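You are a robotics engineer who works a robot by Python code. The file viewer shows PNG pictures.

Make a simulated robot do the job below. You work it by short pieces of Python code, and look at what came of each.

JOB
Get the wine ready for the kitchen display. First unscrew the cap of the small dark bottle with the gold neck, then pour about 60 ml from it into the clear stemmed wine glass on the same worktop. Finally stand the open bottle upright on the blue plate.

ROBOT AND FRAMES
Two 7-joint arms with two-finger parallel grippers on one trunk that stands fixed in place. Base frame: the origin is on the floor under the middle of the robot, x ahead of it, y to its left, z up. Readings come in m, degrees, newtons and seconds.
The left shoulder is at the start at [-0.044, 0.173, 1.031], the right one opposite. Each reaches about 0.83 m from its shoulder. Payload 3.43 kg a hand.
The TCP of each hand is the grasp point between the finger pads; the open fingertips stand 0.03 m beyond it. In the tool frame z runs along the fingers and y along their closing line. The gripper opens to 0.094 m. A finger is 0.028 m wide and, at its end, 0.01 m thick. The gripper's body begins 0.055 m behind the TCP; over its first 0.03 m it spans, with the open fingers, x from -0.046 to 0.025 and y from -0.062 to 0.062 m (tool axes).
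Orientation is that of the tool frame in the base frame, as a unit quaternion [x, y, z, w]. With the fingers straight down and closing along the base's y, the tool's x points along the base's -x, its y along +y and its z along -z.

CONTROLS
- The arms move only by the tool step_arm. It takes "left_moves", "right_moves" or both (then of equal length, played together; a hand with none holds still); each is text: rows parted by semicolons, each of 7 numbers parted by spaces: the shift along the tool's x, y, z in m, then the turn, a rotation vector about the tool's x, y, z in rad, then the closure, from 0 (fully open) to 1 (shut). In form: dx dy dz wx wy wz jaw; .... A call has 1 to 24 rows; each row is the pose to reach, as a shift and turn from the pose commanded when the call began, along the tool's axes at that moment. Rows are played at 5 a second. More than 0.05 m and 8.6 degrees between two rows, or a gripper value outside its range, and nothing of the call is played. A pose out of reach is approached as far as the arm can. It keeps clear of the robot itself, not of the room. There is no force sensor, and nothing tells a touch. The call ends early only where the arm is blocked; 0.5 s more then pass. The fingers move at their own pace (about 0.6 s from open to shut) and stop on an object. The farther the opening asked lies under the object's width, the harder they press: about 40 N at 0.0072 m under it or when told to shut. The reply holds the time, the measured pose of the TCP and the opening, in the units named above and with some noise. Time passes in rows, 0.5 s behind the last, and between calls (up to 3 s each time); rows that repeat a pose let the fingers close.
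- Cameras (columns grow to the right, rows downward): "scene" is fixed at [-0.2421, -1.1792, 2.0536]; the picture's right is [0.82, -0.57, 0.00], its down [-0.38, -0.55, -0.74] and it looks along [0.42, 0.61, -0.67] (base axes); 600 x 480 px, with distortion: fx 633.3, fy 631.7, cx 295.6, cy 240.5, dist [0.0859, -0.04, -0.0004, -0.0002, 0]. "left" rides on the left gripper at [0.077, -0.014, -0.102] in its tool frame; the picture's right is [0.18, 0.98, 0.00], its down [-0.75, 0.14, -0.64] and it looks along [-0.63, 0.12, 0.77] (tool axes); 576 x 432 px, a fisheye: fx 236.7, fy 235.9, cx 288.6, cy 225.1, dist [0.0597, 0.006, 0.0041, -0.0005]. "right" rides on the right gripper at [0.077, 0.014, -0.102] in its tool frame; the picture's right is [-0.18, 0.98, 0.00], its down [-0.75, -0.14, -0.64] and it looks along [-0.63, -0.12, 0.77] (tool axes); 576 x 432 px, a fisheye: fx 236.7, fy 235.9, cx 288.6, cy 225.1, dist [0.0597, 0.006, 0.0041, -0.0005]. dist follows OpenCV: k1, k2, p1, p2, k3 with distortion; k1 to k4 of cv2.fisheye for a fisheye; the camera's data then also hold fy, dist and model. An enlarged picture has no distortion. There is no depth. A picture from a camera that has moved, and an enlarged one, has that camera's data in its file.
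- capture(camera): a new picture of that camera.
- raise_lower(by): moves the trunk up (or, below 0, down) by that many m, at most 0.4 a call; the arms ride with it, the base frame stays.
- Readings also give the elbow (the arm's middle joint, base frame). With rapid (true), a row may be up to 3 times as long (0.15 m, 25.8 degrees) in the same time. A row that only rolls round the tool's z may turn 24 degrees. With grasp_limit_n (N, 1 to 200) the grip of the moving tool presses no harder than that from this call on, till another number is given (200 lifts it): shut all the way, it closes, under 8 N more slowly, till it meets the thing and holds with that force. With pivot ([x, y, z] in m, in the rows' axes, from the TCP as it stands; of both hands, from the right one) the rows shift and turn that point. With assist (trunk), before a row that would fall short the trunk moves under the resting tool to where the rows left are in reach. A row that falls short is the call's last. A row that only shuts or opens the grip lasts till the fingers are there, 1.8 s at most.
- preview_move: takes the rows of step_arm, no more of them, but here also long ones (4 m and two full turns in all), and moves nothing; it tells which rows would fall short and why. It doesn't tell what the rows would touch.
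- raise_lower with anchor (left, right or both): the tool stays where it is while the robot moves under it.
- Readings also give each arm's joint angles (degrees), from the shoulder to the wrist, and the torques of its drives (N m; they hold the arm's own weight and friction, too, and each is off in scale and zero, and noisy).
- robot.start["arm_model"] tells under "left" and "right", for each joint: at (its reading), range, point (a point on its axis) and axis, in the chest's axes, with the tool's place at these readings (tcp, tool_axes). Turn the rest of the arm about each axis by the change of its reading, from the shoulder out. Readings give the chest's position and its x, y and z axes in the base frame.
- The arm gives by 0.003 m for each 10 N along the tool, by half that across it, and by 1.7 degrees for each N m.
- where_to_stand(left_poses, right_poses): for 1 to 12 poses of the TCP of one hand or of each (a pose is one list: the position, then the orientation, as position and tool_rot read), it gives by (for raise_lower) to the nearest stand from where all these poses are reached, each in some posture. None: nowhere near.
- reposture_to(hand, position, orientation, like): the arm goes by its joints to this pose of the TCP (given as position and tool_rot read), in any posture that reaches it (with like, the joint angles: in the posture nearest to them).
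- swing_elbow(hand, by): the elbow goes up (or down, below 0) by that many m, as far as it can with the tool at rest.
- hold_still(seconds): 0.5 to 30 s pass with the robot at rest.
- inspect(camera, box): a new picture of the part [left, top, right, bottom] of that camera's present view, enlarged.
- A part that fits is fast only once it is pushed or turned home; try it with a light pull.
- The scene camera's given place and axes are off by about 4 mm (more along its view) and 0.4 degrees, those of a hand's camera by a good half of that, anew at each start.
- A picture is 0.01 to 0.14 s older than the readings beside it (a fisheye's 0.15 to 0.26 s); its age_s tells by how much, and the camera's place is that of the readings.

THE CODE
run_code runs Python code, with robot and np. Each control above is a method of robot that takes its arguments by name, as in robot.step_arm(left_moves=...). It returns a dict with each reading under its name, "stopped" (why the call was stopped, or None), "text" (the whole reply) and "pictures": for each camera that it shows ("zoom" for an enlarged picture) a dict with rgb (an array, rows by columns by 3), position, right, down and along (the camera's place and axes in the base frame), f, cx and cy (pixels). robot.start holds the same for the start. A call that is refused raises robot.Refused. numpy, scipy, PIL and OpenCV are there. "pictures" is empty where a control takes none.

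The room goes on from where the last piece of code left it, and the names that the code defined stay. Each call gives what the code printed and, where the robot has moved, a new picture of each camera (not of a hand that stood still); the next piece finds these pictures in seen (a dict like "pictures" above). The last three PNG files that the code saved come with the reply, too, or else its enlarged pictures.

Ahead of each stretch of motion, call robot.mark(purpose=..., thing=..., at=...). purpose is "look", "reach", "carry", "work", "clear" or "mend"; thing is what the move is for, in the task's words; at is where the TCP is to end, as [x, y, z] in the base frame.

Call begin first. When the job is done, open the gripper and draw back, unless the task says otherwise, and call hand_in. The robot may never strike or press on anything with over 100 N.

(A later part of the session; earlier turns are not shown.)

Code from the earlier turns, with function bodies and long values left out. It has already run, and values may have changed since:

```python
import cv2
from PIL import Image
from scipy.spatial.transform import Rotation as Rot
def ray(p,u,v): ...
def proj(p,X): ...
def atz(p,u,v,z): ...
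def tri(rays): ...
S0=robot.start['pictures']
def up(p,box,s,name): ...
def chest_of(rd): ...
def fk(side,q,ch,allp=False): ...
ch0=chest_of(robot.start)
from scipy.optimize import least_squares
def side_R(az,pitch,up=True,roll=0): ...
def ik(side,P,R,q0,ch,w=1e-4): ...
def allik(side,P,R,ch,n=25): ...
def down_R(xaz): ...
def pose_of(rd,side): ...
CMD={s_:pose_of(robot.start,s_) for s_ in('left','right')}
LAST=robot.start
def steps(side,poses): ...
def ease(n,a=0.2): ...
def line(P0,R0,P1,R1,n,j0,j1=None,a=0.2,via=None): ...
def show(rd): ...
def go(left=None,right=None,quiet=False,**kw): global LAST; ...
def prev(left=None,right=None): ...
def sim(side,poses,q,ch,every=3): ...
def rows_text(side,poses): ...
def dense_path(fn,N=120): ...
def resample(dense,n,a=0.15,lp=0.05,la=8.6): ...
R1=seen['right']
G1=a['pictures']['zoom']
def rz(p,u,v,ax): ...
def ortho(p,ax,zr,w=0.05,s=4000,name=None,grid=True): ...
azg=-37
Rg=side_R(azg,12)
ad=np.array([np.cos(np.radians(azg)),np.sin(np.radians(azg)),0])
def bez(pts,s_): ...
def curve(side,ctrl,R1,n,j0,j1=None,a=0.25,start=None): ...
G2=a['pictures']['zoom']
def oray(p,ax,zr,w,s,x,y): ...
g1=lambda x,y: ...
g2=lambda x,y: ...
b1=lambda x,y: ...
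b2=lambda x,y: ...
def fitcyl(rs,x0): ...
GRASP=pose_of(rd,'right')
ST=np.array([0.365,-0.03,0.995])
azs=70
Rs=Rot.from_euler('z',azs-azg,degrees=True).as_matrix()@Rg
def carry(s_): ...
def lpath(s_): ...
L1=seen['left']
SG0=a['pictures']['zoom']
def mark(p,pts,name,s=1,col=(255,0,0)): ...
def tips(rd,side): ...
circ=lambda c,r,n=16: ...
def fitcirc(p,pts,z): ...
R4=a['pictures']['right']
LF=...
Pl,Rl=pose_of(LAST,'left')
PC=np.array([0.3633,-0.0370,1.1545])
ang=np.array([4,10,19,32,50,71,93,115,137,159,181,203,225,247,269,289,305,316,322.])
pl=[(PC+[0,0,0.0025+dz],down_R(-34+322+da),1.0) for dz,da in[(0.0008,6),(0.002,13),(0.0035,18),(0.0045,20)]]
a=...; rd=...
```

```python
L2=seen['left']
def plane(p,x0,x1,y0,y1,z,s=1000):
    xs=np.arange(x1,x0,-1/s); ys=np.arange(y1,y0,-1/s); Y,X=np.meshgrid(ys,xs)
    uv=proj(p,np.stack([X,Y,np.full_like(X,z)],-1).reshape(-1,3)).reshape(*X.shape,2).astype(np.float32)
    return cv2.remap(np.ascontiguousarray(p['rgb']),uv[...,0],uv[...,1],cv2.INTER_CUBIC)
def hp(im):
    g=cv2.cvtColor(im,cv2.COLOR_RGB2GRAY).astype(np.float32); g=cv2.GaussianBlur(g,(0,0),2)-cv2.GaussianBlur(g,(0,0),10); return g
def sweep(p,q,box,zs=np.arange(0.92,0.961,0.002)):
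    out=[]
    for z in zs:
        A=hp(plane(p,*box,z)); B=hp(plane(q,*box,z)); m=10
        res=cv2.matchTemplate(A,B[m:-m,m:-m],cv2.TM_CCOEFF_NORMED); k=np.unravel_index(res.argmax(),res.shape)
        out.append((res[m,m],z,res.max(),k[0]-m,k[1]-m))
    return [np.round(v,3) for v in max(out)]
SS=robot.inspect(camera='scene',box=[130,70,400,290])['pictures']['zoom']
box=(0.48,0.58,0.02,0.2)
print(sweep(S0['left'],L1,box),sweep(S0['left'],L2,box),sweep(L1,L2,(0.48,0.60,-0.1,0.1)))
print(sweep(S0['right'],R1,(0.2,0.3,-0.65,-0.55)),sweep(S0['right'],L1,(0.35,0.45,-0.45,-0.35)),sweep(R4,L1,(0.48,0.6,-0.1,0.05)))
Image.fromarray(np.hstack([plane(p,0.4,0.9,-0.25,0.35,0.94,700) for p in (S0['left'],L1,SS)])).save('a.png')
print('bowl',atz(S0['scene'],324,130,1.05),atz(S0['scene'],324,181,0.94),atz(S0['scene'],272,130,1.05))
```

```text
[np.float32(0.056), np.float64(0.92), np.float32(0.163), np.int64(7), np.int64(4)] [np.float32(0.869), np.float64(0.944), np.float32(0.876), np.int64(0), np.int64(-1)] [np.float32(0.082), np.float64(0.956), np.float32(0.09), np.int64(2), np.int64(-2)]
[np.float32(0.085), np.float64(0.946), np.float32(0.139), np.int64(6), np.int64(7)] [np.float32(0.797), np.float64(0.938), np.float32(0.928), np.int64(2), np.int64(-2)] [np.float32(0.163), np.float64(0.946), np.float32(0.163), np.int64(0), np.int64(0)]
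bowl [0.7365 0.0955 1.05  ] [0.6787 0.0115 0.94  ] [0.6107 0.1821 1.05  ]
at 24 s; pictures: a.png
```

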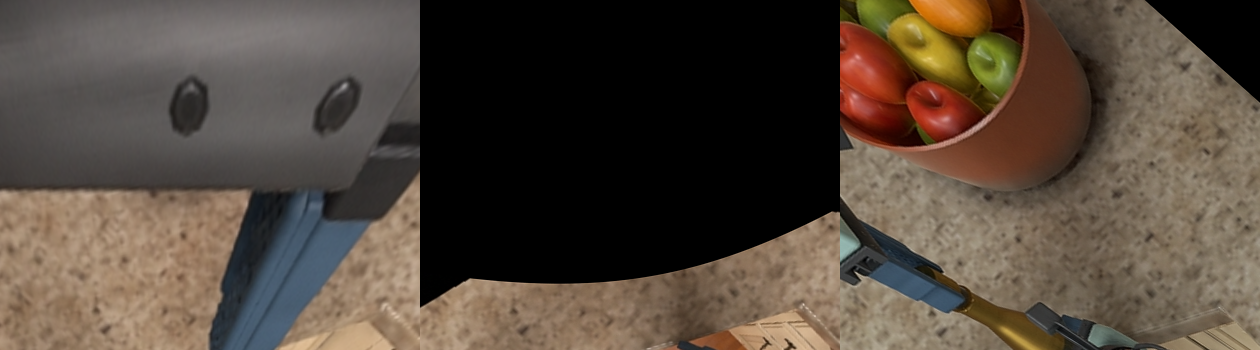

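```python
G=np.array([0.444,-0.6425]); ZRIM=1.085
azp=-5; Rp=Rot.from_euler('z',azp-azg,degrees=True).as_matrix()@Rg
ap=np.array([np.cos(np.radians(azp)),np.sin(np.radians(azp)),0]); up_=np.array([ap[1],-ap[0],0])
PP=np.array([*G,1.078])-0.195*up_+0.005*ap; print(PP)
Pl0,Rl0=CMD['left']; SPOT=np.array([0.52,0.225,0.9735])
lift=[(Pl0+[0,0,dz],Rl0,1.0) for dz in(0.004,0.011,0.019,0.026)]
def lp(s_):
    return bez([lift[-1][0],lift[-1][0]+[0.0,0.03,0.012],[0.42,0.17,1.17],SPOT+[0,0,0.12],SPOT+[0,0,0.025]],s_),down_R(308-108*s_),1.0
pl=lift+resample(dense_path(lp),20,0.2)
def rp(s_):
    P=bez([ST,ST+[0,-0.07,0.01],[0.365,-0.17,1.09],[0.40,-0.32,1.085],PP],s_)
    f=np.clip((P[1]-ST[1])/(PP[1]-ST[1]),0,1)**1.2
    return P,Rot.from_euler('z',azs+(azp-azs)*f-azg,degrees=True).as_matrix()@Rg,1.0
pr=[(ST,Rs,1.0)]*4+resample(dense_path(rp),20,0.35)
print(steps('left',pl),steps('right',pr))
sim('right',pr,np.array(LAST['right_joint angles']),ch0,4); sim('left',pl,np.array(LAST['left_joint angles']),ch0,4)
for (P,R,_),(Q,_,_) in list(zip(pr,pl))[3::2]:
    print(P.round(3),'base z',(P[2]-0.088).round(3),'edge',min((0.654-P[0]+P[1])/1.414,0.461-P[0]).round(3),'cap',Q.round(3),(Q-[0,0,0.032]-P-[0,0,0.149]).round(3))
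rd=prev(left=pl,right=pr)
```

```text
[ 0.466  -0.4487  1.078 ]
(np.float64(0.0272), np.float64(6.69)) (np.float64(0.0325), np.float64(5.7))
3 [  40.   26.   41.  126.  -99.  -41. -154.] 0.0 tcp [ 0.36 -0.03  0.99] cam [ 0.34 -0.11  1.09] wr [ 0.3  -0.22  1.04] el [ 0.12 -0.35  1.24]
7 [  47.   18.   40.  128.  -98.  -47. -152.] 0.0 tcp [ 0.37 -0.09  1.01] cam [ 0.33 -0.16  1.11] wr [ 0.28 -0.26  1.06] el [ 0.08 -0.35  1.27]
11 [  57.    3.   35.  128.  -92.  -56. -145.] 0.0 tcp [ 0.38 -0.19  1.06] cam [ 0.32 -0.25  1.16] wr [ 0.24 -0.34  1.1 ] el [ 0.03 -0.31  1.31]
15 [  62.    0.   30.  123.  -80.  -51. -144.] 0.0 tcp [ 0.41 -0.31  1.08] cam [ 0.33 -0.34  1.18] wr [ 0.23 -0.39  1.12] el [ 0.02 -0.3   1.32]
19 [  62.    5.   29.  115.  -63.  -39. -151.] 0.0 tcp [ 0.45 -0.41  1.08] cam [ 0.36 -0.41  1.18] wr [ 0.25 -0.42  1.12] el [ 0.03 -0.32  1.31]
23 [  59.    9.   28.  110.  -50.  -33. -160.] 0.0 tcp [ 0.47 -0.45  1.08] cam [ 0.38 -0.44  1.17] wr [ 0.27 -0.43  1.12] el [ 0.04 -0.34  1.3 ]
3 [-46.  32.  -7.  54. -16. 102. 165.] 0.0 tcp [ 0.36 -0.04  1.19] cam [ 0.41 -0.1   1.29] wr [ 0.36 -0.04  1.39] el [0.13 0.13 1.3 ]
7 [-42.  29.  -4.  57. -18. 101. 146.] 0.0 tcp [ 0.37 -0.    1.19] cam [ 0.4  -0.07  1.29] wr [ 0.37 -0.    1.39] el [0.13 0.15 1.3 ]
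11 [-29.  26.  -2.  59. -20.  98. 109.] 0.0 tcp [0.41 0.09 1.17] cam [0.4  0.01 1.27] wr [0.41 0.09 1.37] el [0.14 0.19 1.3 ]
15 [-15.  31.  -1.  53. -21.  95.  72.] 0.0 tcp [0.46 0.17 1.12] cam [0.42 0.1  1.22] wr [0.46 0.17 1.33] el [0.17 0.22 1.27]
19 [ -5.  40.   3.  45. -22.  90.  40.] 0.0 tcp [0.51 0.22 1.05] cam [0.45 0.17 1.15] wr [0.51 0.22 1.25] el [0.21 0.23 1.22]
23 [ -1.  43.   5.  49. -24.  84.  25.] 0.0 tcp [0.52 0.22 1.  ] cam [0.45 0.2  1.1 ] wr [0.52 0.22 1.2 ] el [0.22 0.24 1.2 ]
[ 0.365 -0.03   0.995] base z 0.907 edge 0.096 cap [ 0.363 -0.037  1.188] [-0.002 -0.007  0.011]
[ 0.365 -0.051  1.   ] base z 0.912 edge 0.096 cap [ 0.364 -0.029  1.189] [-0.001  0.022  0.008]
[ 0.366 -0.085  1.015] base z 0.927 edge 0.095 cap [ 0.371 -0.002  1.189] [ 0.005  0.084 -0.007]
[ 0.37  -0.133  1.037] base z 0.949 edge 0.091 cap [0.387 0.042 1.182] [ 0.018  0.175 -0.036]
[ 0.379 -0.192  1.059] base z 0.971 edge 0.059 cap [0.409 0.088 1.168] [ 0.03   0.28  -0.072]
[ 0.392 -0.252  1.073] base z 0.985 edge 0.007 cap [0.435 0.132 1.148] [ 0.043  0.384 -0.106]
[ 0.409 -0.31   1.079] base z 0.991 edge -0.046 cap [0.462 0.17  1.121] [ 0.053  0.479 -0.139]
[ 0.429 -0.365  1.081] base z 0.993 edge -0.098 cap [0.488 0.199 1.089] [ 0.06   0.564 -0.173]
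[ 0.446 -0.406  1.08 ] base z 0.992 edge -0.14 cap [0.51  0.218 1.05 ] [ 0.064  0.624 -0.211]
[ 0.459 -0.434  1.079] base z 0.991 edge -0.169 cap [0.519 0.224 1.015] [ 0.06   0.658 -0.245]
[ 0.466 -0.449  1.078] base z 0.99 edge -0.184 cap [0.52  0.225 0.998] [ 0.054  0.674 -0.261]
every row is in reach
at 24 s; pictures: scene
```

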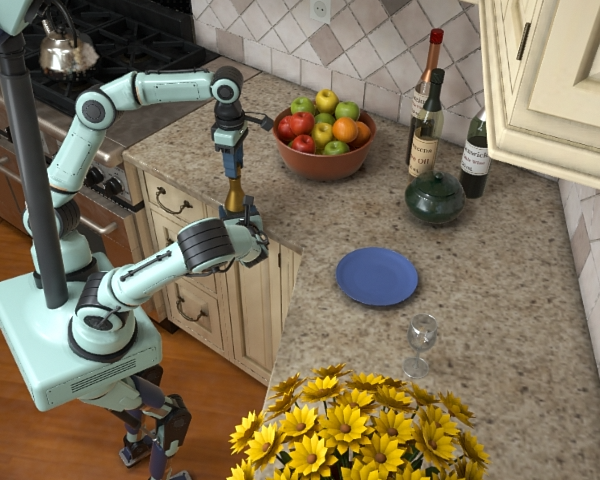

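```python
lift=[(Pl0+[0,0,dz],Rl0,1.0) for dz in(0.004,0.012,0.022,0.031)]
pl=lift+resample(dense_path(lp),20,0.2)
rd=prev(left=pl,right=pr)
if 'every row' in rd['text']:
    robot.mark(purpose='carry',thing='cap off and to the worktop; open bottle toward the wine glass',at=pl[-1][0].tolist())
    rd=go(left=pl,right=pr)
    a=robot.inspect(camera='scene',box=[330,170,430,270]); SB=a['pictures']['zoom']
```

```text
every row is in reach
left err [-0.0012 -0.0007 -0.0008] 0.17
right err [ 0.0005 -0.0006  0.0001] 0.29
clock: 29.7
left_position: [0.5188, 0.2243, 0.9977]
left_tool_rot: [-0.174, 0.985, -0.001, -0.001]
left_opening: 0.0313
left_joint angles: [-2.1, 42.2, 3.2, 49.8, -22.6, 83.1, 25.1]
left_joint torques: [-5.07, -17.38, 1.73, -5.48, 0.03, -0.08, 0.05]
left_elbow: [0.2234, 0.2388, 1.2066]
right_position: [0.4665, -0.4493, 1.0781]
right_tool_rot: [0.776, -0.034, 0.629, 0.025]
right_opening: 0.0667
right_joint angles: [60.4, 8.9, 29.2, 109.9, -51.3, -32.7, -159.2]
right_joint torques: [-3.41, -16.57, 3.64, -8.06, 0.41, -2.23, -0.04]
right_elbow: [0.0431, -0.3391, 1.2959]
left joints allow a turn about the tool's z of: [210.0, -160.0]
right joints allow a turn about the tool's z of: [360.0, -10.0]
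trunk travel left (down, up): [-0.305, 0.03]
chest position: [-0.0752, 0.0011, 1.0342]
chest axes: [[0.9931, 0.0, -0.1171], [0.0, 1.0, 0.0003], [0.1171, -0.0003, 0.9931]]
at 30 s; pictures: scene, right, left, 066_zoom.png
```

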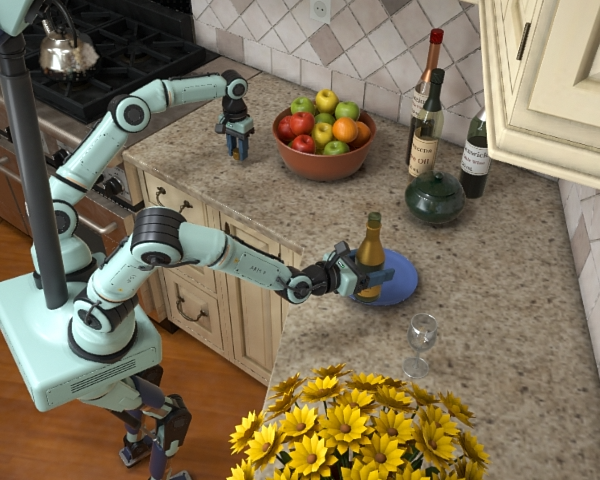

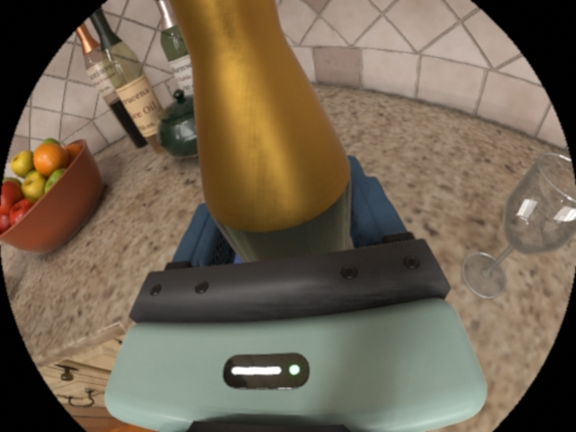

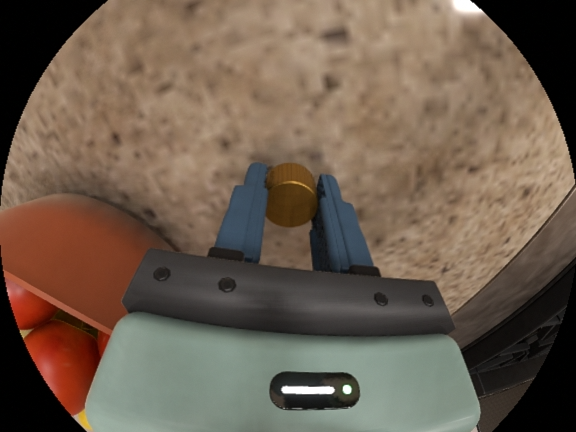

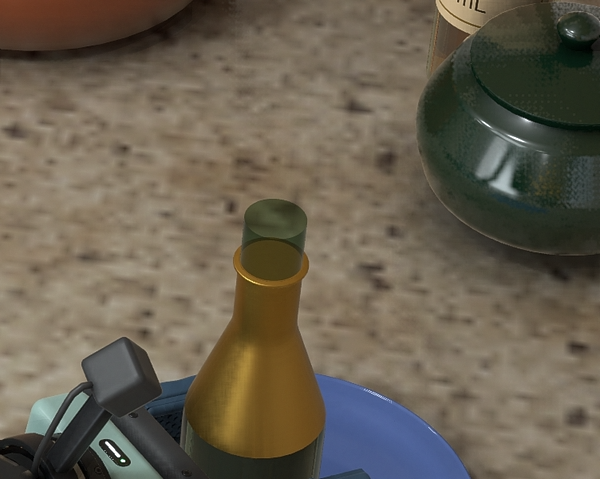

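```python
L3=seen['left']; R5=seen['right']
print(sweep(S0['left'],L3,(0.465,0.52,0.15,0.30)),sweep(L2,L3,(0.465,0.53,0.12,0.22)))
a=robot.inspect(camera='right',box=[455,150,576,305]); G3=a['pictures']['zoom']; print(a['text'])
ortho(G3,G,(0.91,1.11),0.06,4500,'a.png'); ortho(R5,G,(0.91,1.11),0.06,4500,'b.png')
Pm,Rm=pose_of(LAST,'right')
# bottle axis in the tool frame (upright at grasp), 5 mm behind the TCP
AX_T=GRASP[1].T@np.array([0,0,1.]); FW_T=GRASP[1].T@ad
MOUTH_T=AX_T*0.1472-FW_T*0.005
M=Pm+Rm@MOUTH_T; print(M,proj(SB,M),proj(SB,M-[0,0,0.025]))
Image.fromarray(G3['rgb']).save('c.png')
```

```text
[np.float32(0.78), np.float64(0.946), np.float32(0.83), np.int64(0), np.int64(2)] [np.float32(0.914), np.float64(0.94), np.float32(0.966), np.int64(-1), np.int64(-1)]
0.57 times; it has an f, cx and cy of its own
[ 0.4618 -0.4495  1.2253] [[285.2221 216.6917]] [[280.2968 261.0873]]
at 30 s; pictures: a.png, b.png, c.png
```

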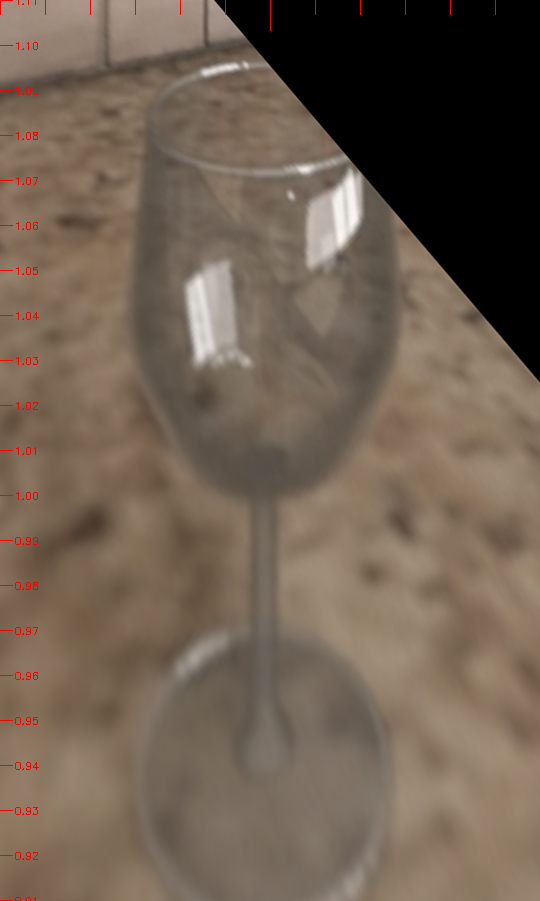

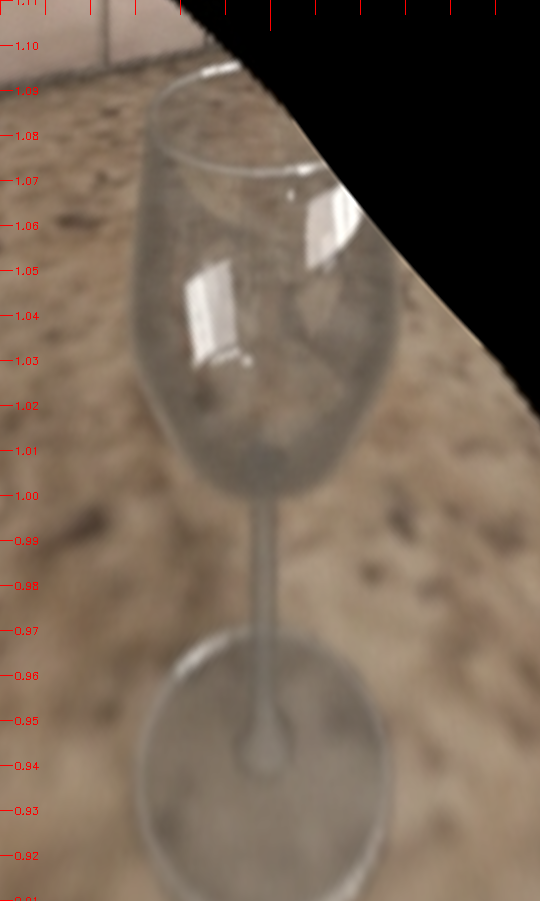

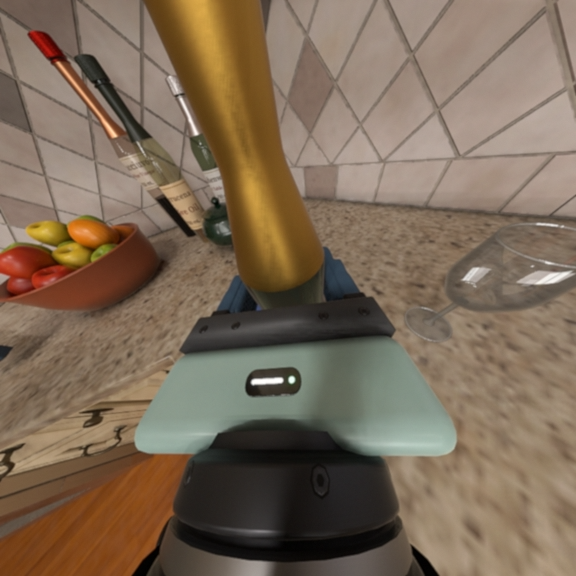

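```python
Pl0,Rl0=CMD['left']; SP=np.array([0.52,0.225,0.9742])
pl=[(Pl0+(SP-Pl0)*f,Rl0,1.0) for f in(0.25,0.58,0.85,1.0)]
robot.mark(purpose='carry',thing='cap, down on the worktop',at=SP.tolist())
rd=go(left=pl,quiet=True); show(rd)
a=robot.inspect(camera='left',box=[220,130,370,280])
a=robot.inspect(camera='scene',box=[200,115,280,185])
```

```text
clock 31.1 | stopped None | left_position [0.5208, 0.2247, 0.9741] | left_opening 0.0313 | left_joint angles [0.4, 42.7, 6.5, 53.5, -25.1, 79.4, 26.8] | left_joint torques [-4.56, -16.89, 2.02, -4.98, -0.14, 0.05, 0.07] | left_elbow [0.2233, 0.2448, 1.2021] | right_position [0.4665, -0.4493, 1.0782] | right_opening 0.0667 | right_joint angles [60.4, 8.9, 29.2, 109.9, -51.3, -32.7, -159.3] | right_joint torques [-3.3, -15.78, 3.54, -7.89, 0.55, -2.28, -0.09] | right_elbow [0.0393, -0.339, 1.2958] | chest position [-0.075, 0.0011, 1.0345] |
at 31 s; pictures: scene, left, 070_zoom.png, 071_zoom.png
```

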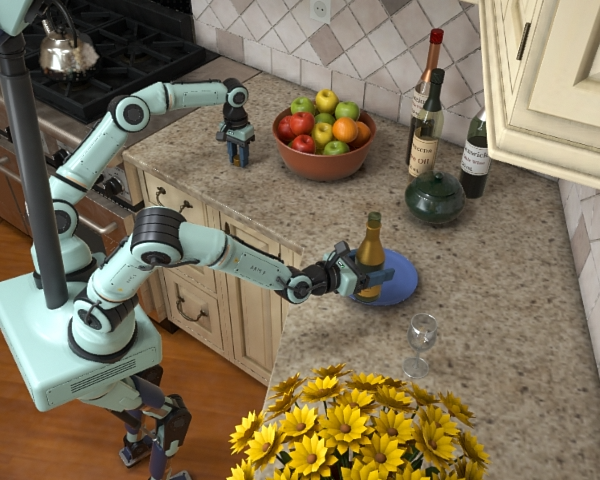

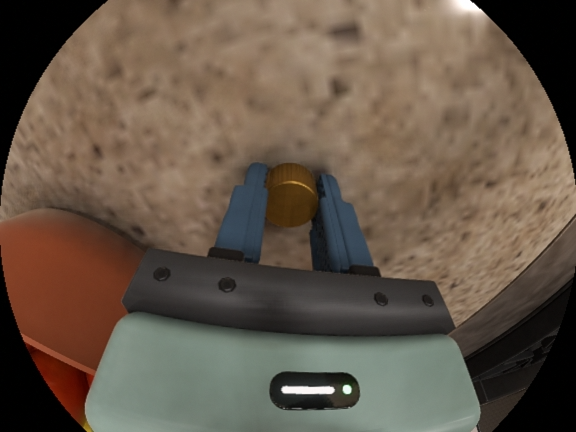

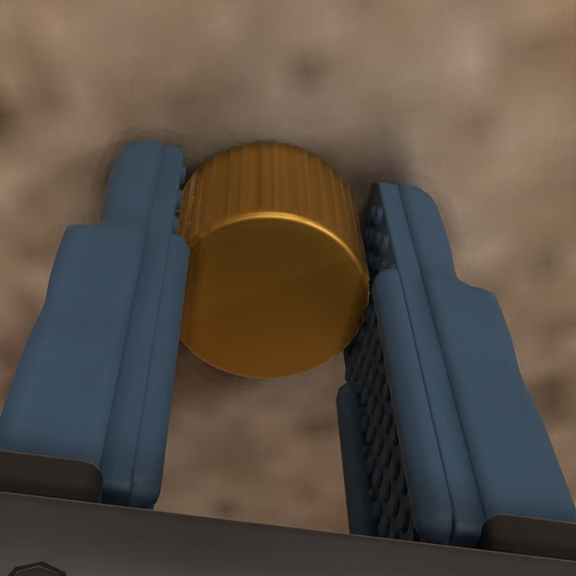

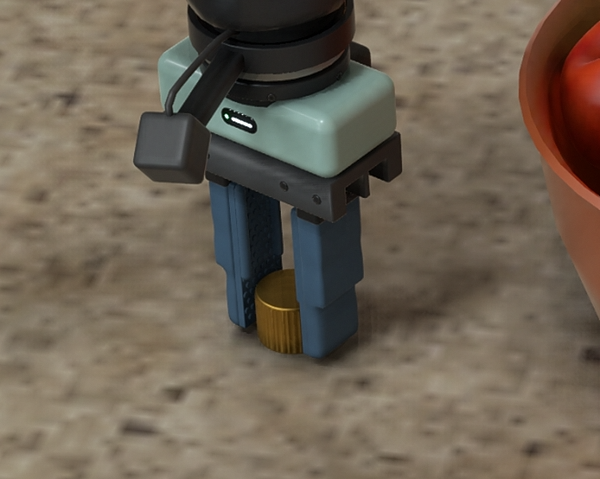

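```python
robot.mark(purpose='clear',thing='cap',at=[0.40,0.235,1.12])
pl=[(SP,Rl0,0.4)]+curve('left',[SP+[0,0,0.07],SP+[-0.03,0,0.13],[0.40,0.235,1.12]],Rl0,9,0.4,0.0,a=0.3)
rd=go(left=pl,quiet=True); show(rd)
a=robot.inspect(camera='scene',box=[200,115,280,185])
# bottle interior model
zz=np.arange(0.0045,0.233,0.001); rr=np.interp(zz,[0,0.121,0.174,0.233],[0.0300,0.0300,0.0115,0.0115])
def vret(th):
    t=np.radians(th); lipz=0.233*np.cos(t)-0.0115*np.sin(t)
    h=np.clip((zz*np.cos(t)-lipz)/np.sin(t)/rr,-1,1)   # liquid where radial coord > h*r
    return 1e6*np.sum(rr**2*(np.arccos(h)-h*np.sqrt(1-h*h)))*0.001
print({t:round(vret(t)) for t in list(range(40,72,5))+list(range(72,100,2))})
def sil(p,ax,zr,w,s,pts,z0):
    pass
```

```text
clock 33.8 | stopped None | left_position [0.4005, 0.2336, 1.1201] | left_opening 0.0939 | left_joint angles [-3.1, 14.3, 6.8, 74.9, -22.2, 87.4, 28.9] | left_joint torques [-3.04, -12.0, 2.14, -5.7, 0.11, 0.1, -0.04] | left_elbow [0.1, 0.2682, 1.3067] | right_position [0.466, -0.4491, 1.078] | right_opening 0.0667 | right_joint angles [60.4, 8.8, 29.2, 110.0, -51.3, -32.8, -159.3] | right_joint torques [-3.36, -16.72, 3.64, -8.06, 0.48, -2.21, -0.05] | right_elbow [0.0393, -0.339, 1.2958] | chest position [-0.0751, 0.0011, 1.0344] | 
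{40: 428, 45: 427, 50: 426, 55: 425, 60: 423, 65: 422, 70: 418, 72: 412, 74: 403, 76: 388, 78: 367, 80: 335, 82: 293, 84: 246, 86: 196, 88: 148, 90: 101, 92: 59, 94: 25, 96: 6, 98: 1}
at 34 s; pictures: scene, left, 074_zoom.png
```

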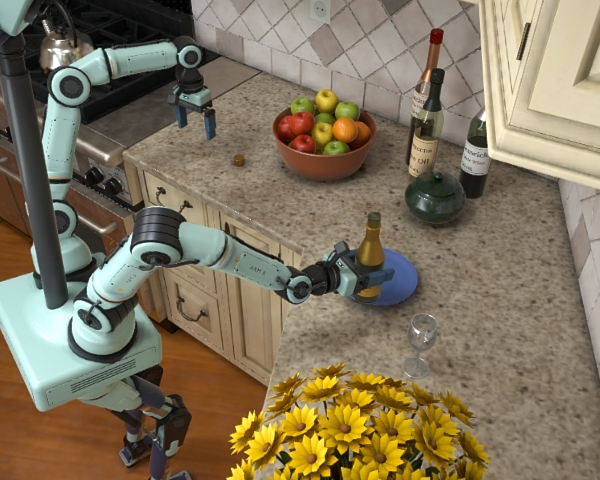

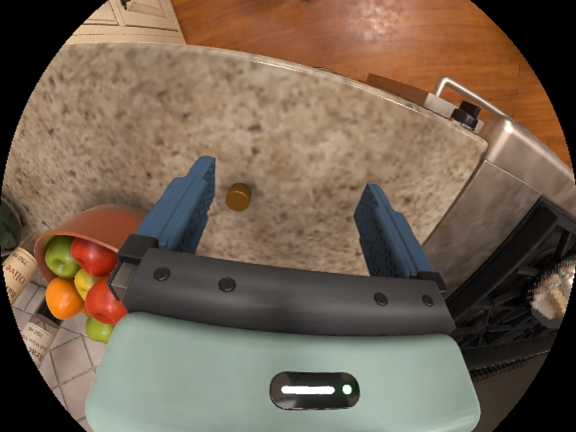

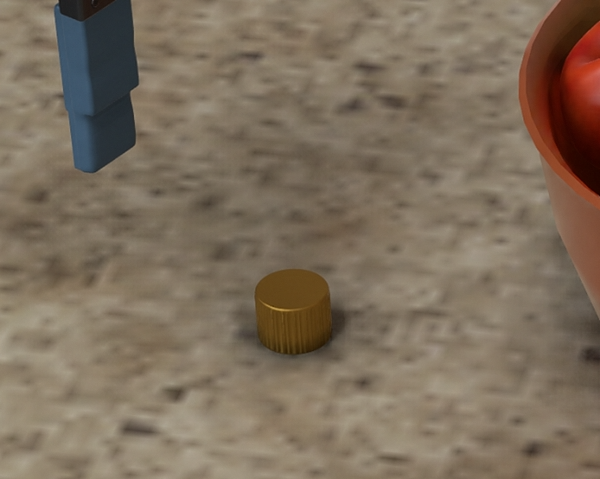

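```python
G=np.array([0.4455,-0.6428])
im=ortho(G2,G,(0.995,1.095),0.04,11000,None,False).astype(np.float32)
g=im.mean(2); g=np.clip((g-np.percentile(g,2))/(np.percentile(g,93)-np.percentile(g,2)),0,1)
im2=np.clip((im-60)*2.4,0,255).astype(np.uint8)
for z in np.arange(1.0,1.095,0.005):
    v=int(round((1.095-z)*11000)); cv2.line(im2,(0,v),(12,v),(255,0,0),1); cv2.putText(im2,'%.3f'%z,(14,v+4),0,0.4,(255,0,0),1)
Image.fromarray(im2).save('a.png')
im=ortho(G1,G,(0.995,1.105),0.04,9000,None,False).astype(np.float32)
Image.fromarray(np.clip((im-60)*2.4,0,255).astype(np.uint8)).save('b.png')
```

```text
at 34 s; pictures: a.png, b.png
```

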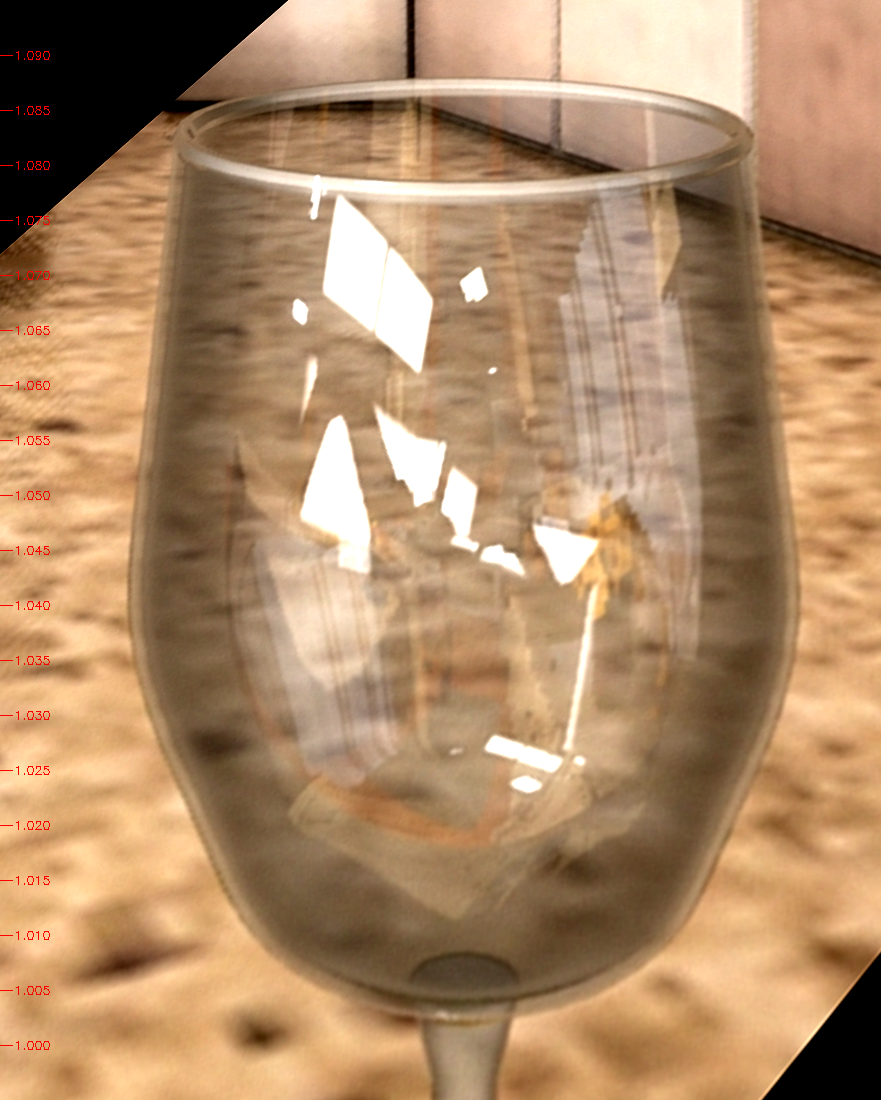

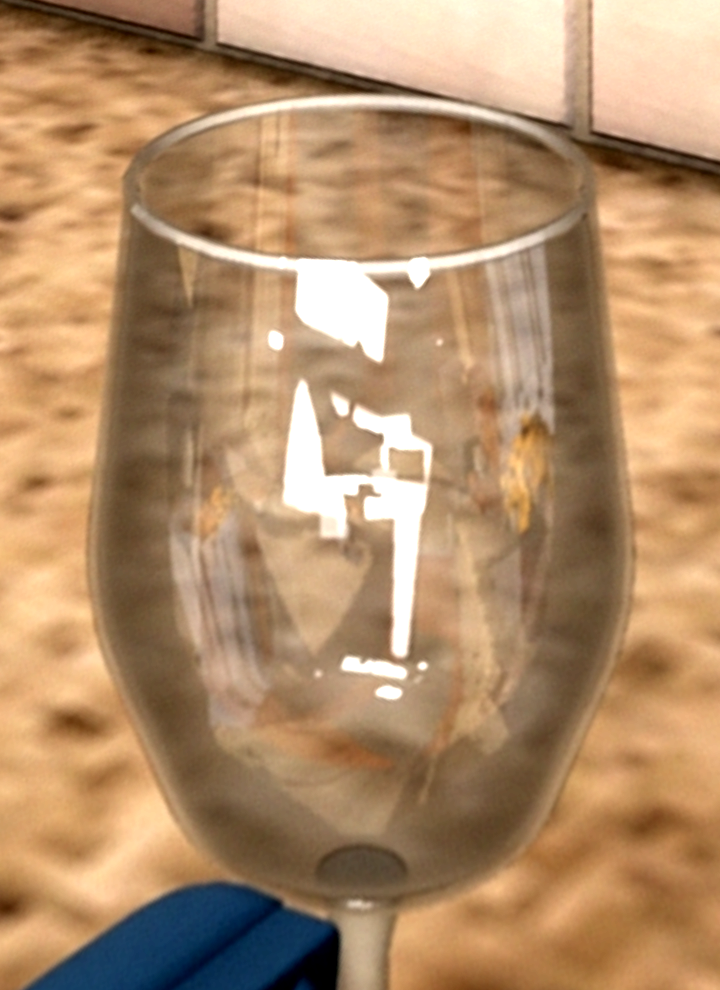

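```python
A=lambda x,y:oray(G2,G,(0.995,1.095),0.04,11000,x,y)
B=lambda x,y:oray(G1,G,(0.995,1.105),0.04,9000,x,y)
ptsA=[(172,200),(153,380),(135,520),(128,600),(138,690),(170,770),(205,855),(240,925),(300,975),(380,1008),(465,1019),(550,1005),(630,972),(690,922),(725,850),(760,770),(790,690),(800,600),(793,520),(776,380),(757,200)]
ptsB=[(118,250),(100,400),(87,540),(97,640),(135,735),(175,825),(230,880),(300,905),(430,905),(500,870),(550,815),(590,730),(626,635),(636,540),(622,400),(602,250)]
rs=[A(*p) for p in ptsA]+[B(*p) for p in ptsB]
def gap(o,d,ax,pr,pz):
    z=np.linspace(pz[0],pz[-1],600); t=(z-o[2])/d[2]; X=o[None,:2]+t[:,None]*d[None,:2]
    return np.min(np.hypot(*(X-ax).T)-np.interp(z,pz,pr))
def f(x):
    pr=[0.0045,x[2],x[4],x[6]]; pz=[x[7],x[3],x[5],1.083]
    out=[gap(o,d,x[:2]+(np.array([0,0]) if i<len(ptsA) else 0),pr,pz) for i,(o,d) in enumerate([(o+[0,0,0 if i<len(ptsA) else x[8]],d) for i,(o,d) in enumerate(rs)])]
    return np.r_[np.array(out)*1000,(x[7]-1.006)*300]
s_=least_squares(f,[*G,0.022,1.019,0.030,1.043,0.026,1.006,0],diff_step=1e-5,x_scale=0.001)
print(s_.x.round(4),s_.fun.round(2))
x=s_.x
print('rim',tri([A(465,136),B(360,183)]),'disc',tri([A(465,978),B(362,873)]))
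for wall in(0.0008,0.0012,0.0016):
    zg=np.arange(x[7]+wall,1.083,0.0001); rg=np.interp(zg,[x[7]+wall,x[3]+wall*0.6,x[5],1.083],[0.0045,x[2]-wall*0.9,x[4]-wall,x[6]-wall])
    V=np.cumsum(np.pi*rg**2*0.0001)*1e6
    print(wall,V[-1].round(),{v:round(float(np.interp(v,V,zg)),4) for v in(10,20,30,40,50,55,60,65,70,80)})
```

```text
[ 0.4503 -0.6436  0.0218  1.0131  0.0314  1.0368  0.0263  1.0024 -0.0018] [-0.15 -0.23 -0.01 -0.18 -0.04  0.13  0.23 -0.12 -0.21  0.53 -0.06  0.09
 -0.54 -0.13  0.2   0.26 -0.1  -0.1   0.07 -0.06  0.03  0.07  0.23 -0.05
 -0.18  0.09 -0.06  0.07  0.07  0.35 -0.49 -0.13  0.25 -0.23  0.14  0.31
 -0.08 -1.07]
rim (array([ 0.4516, -0.6436,  1.082 ]), [0.0004, 0.0004]) disc (array([ 0.4507, -0.6438,  1.004 ]), [0.0005, 0.0005])
0.0008 170.0 {10: 1.0162, 20: 1.022, 30: 1.0269, 40: 1.0311, 50: 1.0349, 55: 1.0367, 60: 1.0384, 65: 1.0401, 70: 1.0419, 80: 1.0454}
0.0012 164.0 {10: 1.0167, 20: 1.0227, 30: 1.0276, 40: 1.0319, 50: 1.0357, 55: 1.0374, 60: 1.0392, 65: 1.041, 70: 1.0428, 80: 1.0465}
0.0016 159.0 {10: 1.0172, 20: 1.0233, 30: 1.0283, 40: 1.0326, 50: 1.0364, 55: 1.0382, 60: 1.04, 65: 1.0419, 70: 1.0438, 80: 1.0476}
at 34 s; pictures: none, as the robot has not moved
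```

```python
GBOX=[392,308,456,368]
SG1=robot.inspect(camera='scene',box=GBOX)['pictures']['zoom']; print(SG1['f'],SG1['rgb'].shape)
rimpts=[(232,108),(391,112),(311,50),(312,171),(255,66),(368,68),(255,152),(368,155)]
for z in(1.083,1.085): print(fitcirc(SG0,rimpts,z))
cS,_=fitcirc(SG0,rimpts,1.085); GS=cS[:2]
print('disc',rz(SG0,283,258,GS),'foot',rz(SG0,258,373,GS))
silS=[(222,125),(210,160),(206,190),(212,225),(232,258),(260,279),(295,287),(330,276),(362,251),(381,222),(389,185),(391,140)]
for k in(0.95,0.96,0.97,0.98,0.99,1.0):
    pr=np.array([0.0045,0.0218,0.0314,0.0263])*k; pz=1.085-(1.082-np.array([1.0035,1.0131,1.0368,1.082]))*k
    print(k,np.round([gap(*ray(SG0,*p),GS,pr,pz)*1000 for p in silS],1))
```

```text
5058.8 (479, 600, 3)
(array([ 0.4419, -0.6378,  0.0267]), np.float64(0.0018))
(array([ 0.4405, -0.6389,  0.0266]), np.float64(0.0018))
disc (-0.0006, 1.0067) foot (-0.0002, 0.9412)
0.95 [0.8 0.5 0.3 2.7 1.8 2.  2.1 1.2 1.6 0.4 1.6 1.5]
0.96 [ 0.6  0.3 -0.1  2.2  1.2  1.2  1.4  0.7  1.1  0.1  1.3  1.2]
0.97 [ 0.3  0.  -0.5  1.7  0.6  0.4  0.6  0.1  0.6 -0.3  1.   0.9]
0.98 [ 0.  -0.2 -0.9  1.2  0.1 -0.3 -0.2 -0.4  0.1 -0.6  0.8  0.7]
0.99 [-0.2 -0.5 -1.3  0.7 -0.5 -1.1 -0.9 -0.9 -0.4 -1.   0.5  0.4]
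1.0 [-0.5 -0.8 -1.7  0.2 -1.1 -1.9 -1.7 -1.5 -0.9 -1.3  0.2  0.1]
at 34 s; pictures: 076_zoom.png
```

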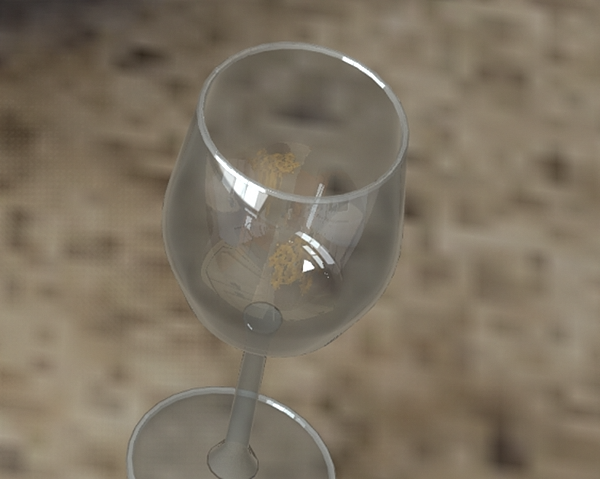

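```python
k=0.985; wall=0.0012
PZ=1.085-(1.082-np.array([1.0035+wall,1.0131+wall*0.6,1.0368,1.082]))*k; PR=np.array([0.0045,0.0218*k-wall*0.9,0.0314*k-wall,0.0263*k-wall])
zg=np.arange(PZ[0],1.085,0.0001); rg=np.interp(zg,PZ,PR); VG=np.cumsum(np.pi*rg**2*0.0001)*1e6
def rings(p,name,vols=(20,40,60,80),s=2,extra=None):
    im=np.ascontiguousarray(cv2.resize(p['rgb'],None,fx=s,fy=s,interpolation=cv2.INTER_CUBIC))
    cols=[(0,0,255),(0,255,255),(255,0,0),(255,0,255),(0,255,0)]
    for v,c in zip(vols,cols):
        z=np.interp(v,VG,zg); r_=np.interp(z,PZ,PR)
        for u,w in proj(p,np.array(circ([*GS,z],r_,36))): cv2.circle(im,(int(round((u+.5)*s-.5)),int(round((w+.5)*s-.5))),1,c,-1)
    if extra is not None:
        for u,w in proj(p,np.array(extra)): cv2.circle(im,(int(round((u+.5)*s-.5)),int(round((w+.5)*s-.5))),2,(0,255,0),-1)
    Image.fromarray(im).save(name)
print({v:round(float(np.interp(v,VG,zg)),4) for v in(20,40,50,60,70,80)})
G=np.array([0.4455,-0.6428])
U_T=np.cross(FW_T,AX_T)   # to the right, tool frame
LIP_T=MOUTH_T+0.0125*U_T
def Rt(th): return Rot.from_rotvec(ap*np.radians(th)).as_matrix()@Rp
def pour_pose(th,lip): R=Rt(th); return lip-R@LIP_T,R,1.0
LIPXY=np.array([*G,0])-0.008*up_
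P58=pour_pose(58,LIPXY+[0,0,1.125])[0]; print(U_T,P58)
ps=resample(dense_path(lambda s_:(PP+(P58-PP)*s_,Rt(58*s_),1.0)),14,0.3)
for P,R,_ in ps[1::2]:
    b=R@AX_T; base=P+R@(-FW_T*0.005)-0.086*b
    print(np.degrees(np.arccos(b[2])).round(),'lip',(P+R@LIP_T).round(3),'base low',(base[2]-0.033*np.sqrt(1-b[2]**2)).round(3))
print(steps('right',ps)); sim('right',ps+[pour_pose(85,LIPXY+[0,0,1.10])],np.array(LAST['right_joint angles']),ch0,5)
rd=prev(right=ps+[pour_pose(90,LIPXY+[0,0,1.10])])
if 'every row' in rd['text']:
    robot.mark(purpose='work',thing='pour wine into the wine glass',at=P58.tolist())
    rd=go(right=ps)
    SP1=robot.inspect(camera='scene',box=[370,280,470,370])['pictures']['zoom']
    Pm,Rm=pose_of(LAST,'right'); M=Pm+Rm@MOUTH_T
    rings(SP1,'a.png',extra=[M+0.0135*Rm@(np.cos(t)*U_T+np.sin(t)*FW_T) for t in np.linspace(0,6.28,13)])
```

```text
{20: 1.0273, 40: 1.0366, 50: 1.0404, 60: 1.044, 70: 1.0478, 80: 1.0517}
[-0.0003  1.     -0.0004] [ 0.4622 -0.5042  1.0576]
4.0 lip [ 0.459 -0.474  1.223] base low 0.989
12.0 lip [ 0.457 -0.504  1.215] base low 0.983
23.0 lip [ 0.454 -0.541  1.2  ] base low 0.978
35.0 lip [ 0.451 -0.575  1.18 ] base low 0.976
46.0 lip [ 0.449 -0.606  1.156] base low 0.978
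54.0 lip [ 0.447 -0.626  1.135] base low 0.982
58.0 lip [ 0.446 -0.635  1.125] base low 0.984
(np.float64(0.0057), np.float64(5.56))
4 [  65.   12.   31.  106.  -63.  -35. -134.] 0.0 tcp [ 0.46 -0.47  1.07] cam [ 0.38 -0.49  1.16] wr [ 0.26 -0.46  1.11] el [ 0.04 -0.35  1.28]
9 [ 69.  18.  32.  99. -75. -42. -99.] 0.0 tcp [ 0.46 -0.49  1.06] cam [ 0.37 -0.55  1.13] wr [ 0.26 -0.51  1.09] el [ 0.05 -0.38  1.26]
14 [ 72.  18.  36.  97. -76. -48. -59.] 0.0 tcp [ 0.46 -0.49  1.1 ] cam [ 0.37 -0.58  1.11] wr [ 0.26 -0.51  1.1 ] el [ 0.04 -0.38  1.26]
every row is in reach
right err [-0.0007 -0.0016  0.0008] 0.22
clock: 37.2
left_position: [0.4008, 0.2339, 1.1201]
left_tool_rot: [-0.175, 0.985, -0.003, 0.0]
left_opening: 0.0939
left_joint angles: [-3.2, 14.4, 6.8, 74.6, -22.2, 87.6, 28.8]
left_joint torques: [-3.85, -11.36, 2.47, -5.94, 0.02, 0.09, -0.03]
left_elbow: [0.1038, 0.2658, 1.3047]
right_position: [0.4615, -0.5058, 1.0584]
right_tool_rot: [0.667, -0.334, 0.565, -0.352]
right_opening: 0.0667
right_joint angles: [71.1, 21.1, 32.9, 96.4, -78.4, -44.7, -85.3]
right_joint torques: [-2.99, -18.12, 5.1, -7.86, 1.01, -1.96, -0.02]
right_elbow: [0.0463, -0.3943, 1.2515]
right joints allow a turn about the tool's z of: [260.0, -80.0]
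trunk travel left (down, up): [-0.305, 0.03]
chest position: [-0.0753, 0.001, 1.0339]
chest axes: [[0.9931, 0.0001, -0.1174], [0.0, 1.0, 0.0004], [0.1174, -0.0004, 0.9931]]
at 37 s; pictures: scene, right, a.png
```

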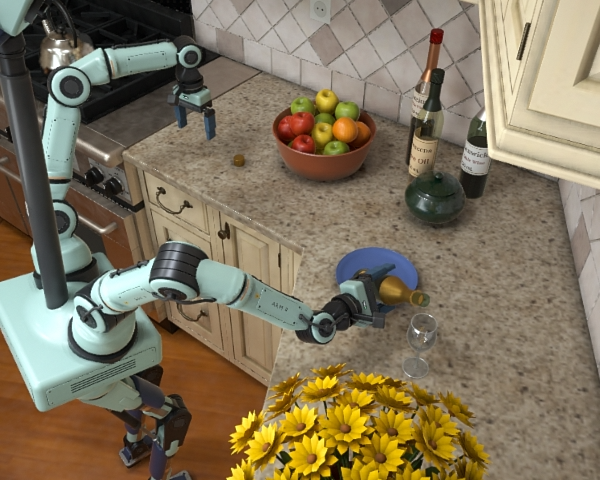

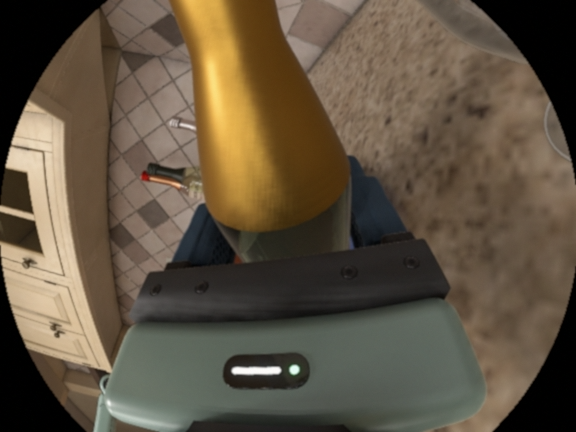

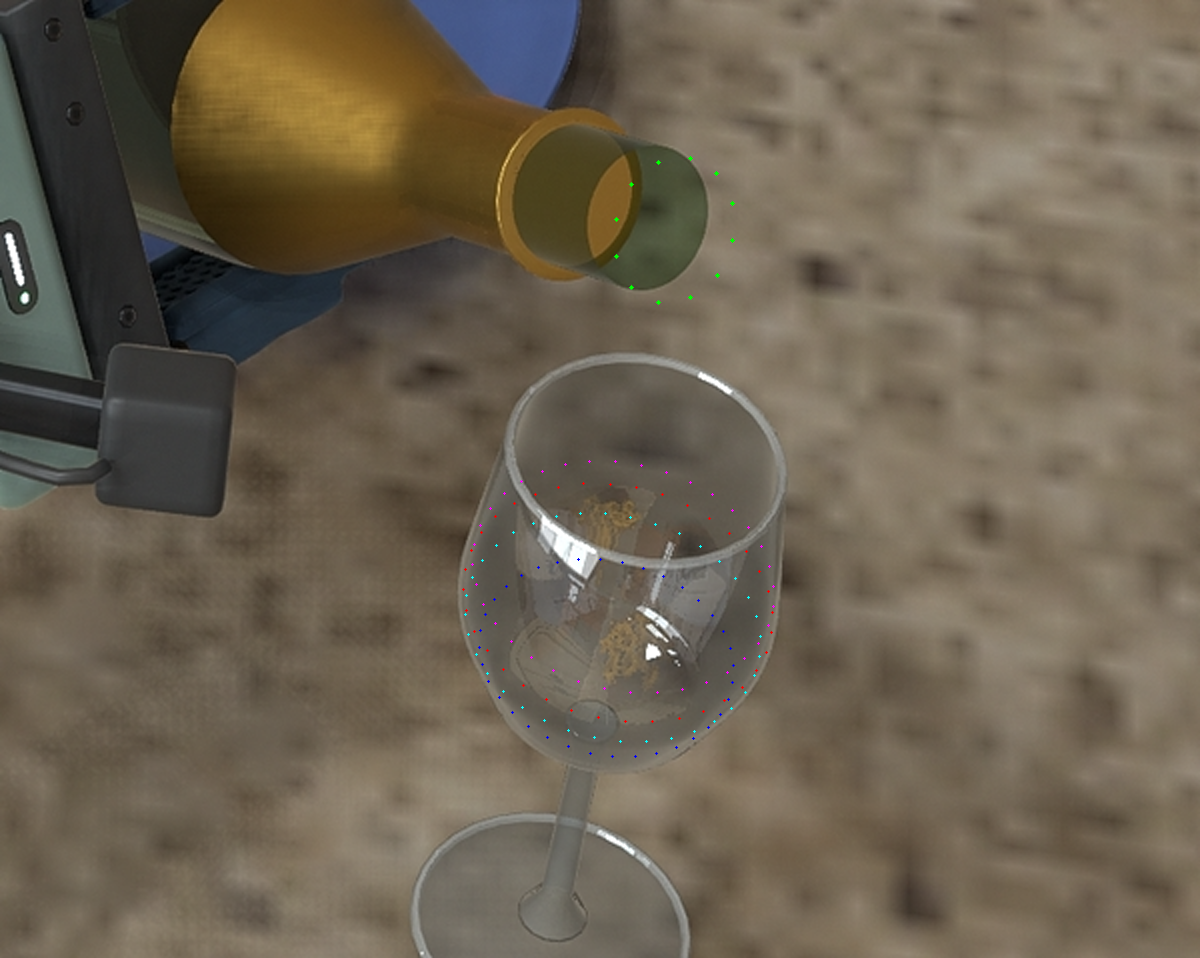

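```python
RB=robot.inspect(camera='right',box=[205,170,365,290])['pictures']['zoom']
SBB=robot.inspect(camera='scene',box=[340,255,420,320])['pictures']['zoom']
Image.fromarray(np.clip(RB['rgb'].astype(float)*2.2,0,255).astype(np.uint8)).resize((1152,int(RB['rgb'].shape[0]*2))).save('a.png')
Image.fromarray(np.clip(SBB['rgb'].astype(float)*2.2,0,255).astype(np.uint8)).resize((1200,958)).save('b.png')
print(RB['rgb'].shape)
```

```text
(576, 576, 3)
at 37 s; pictures: a.png, b.png
```

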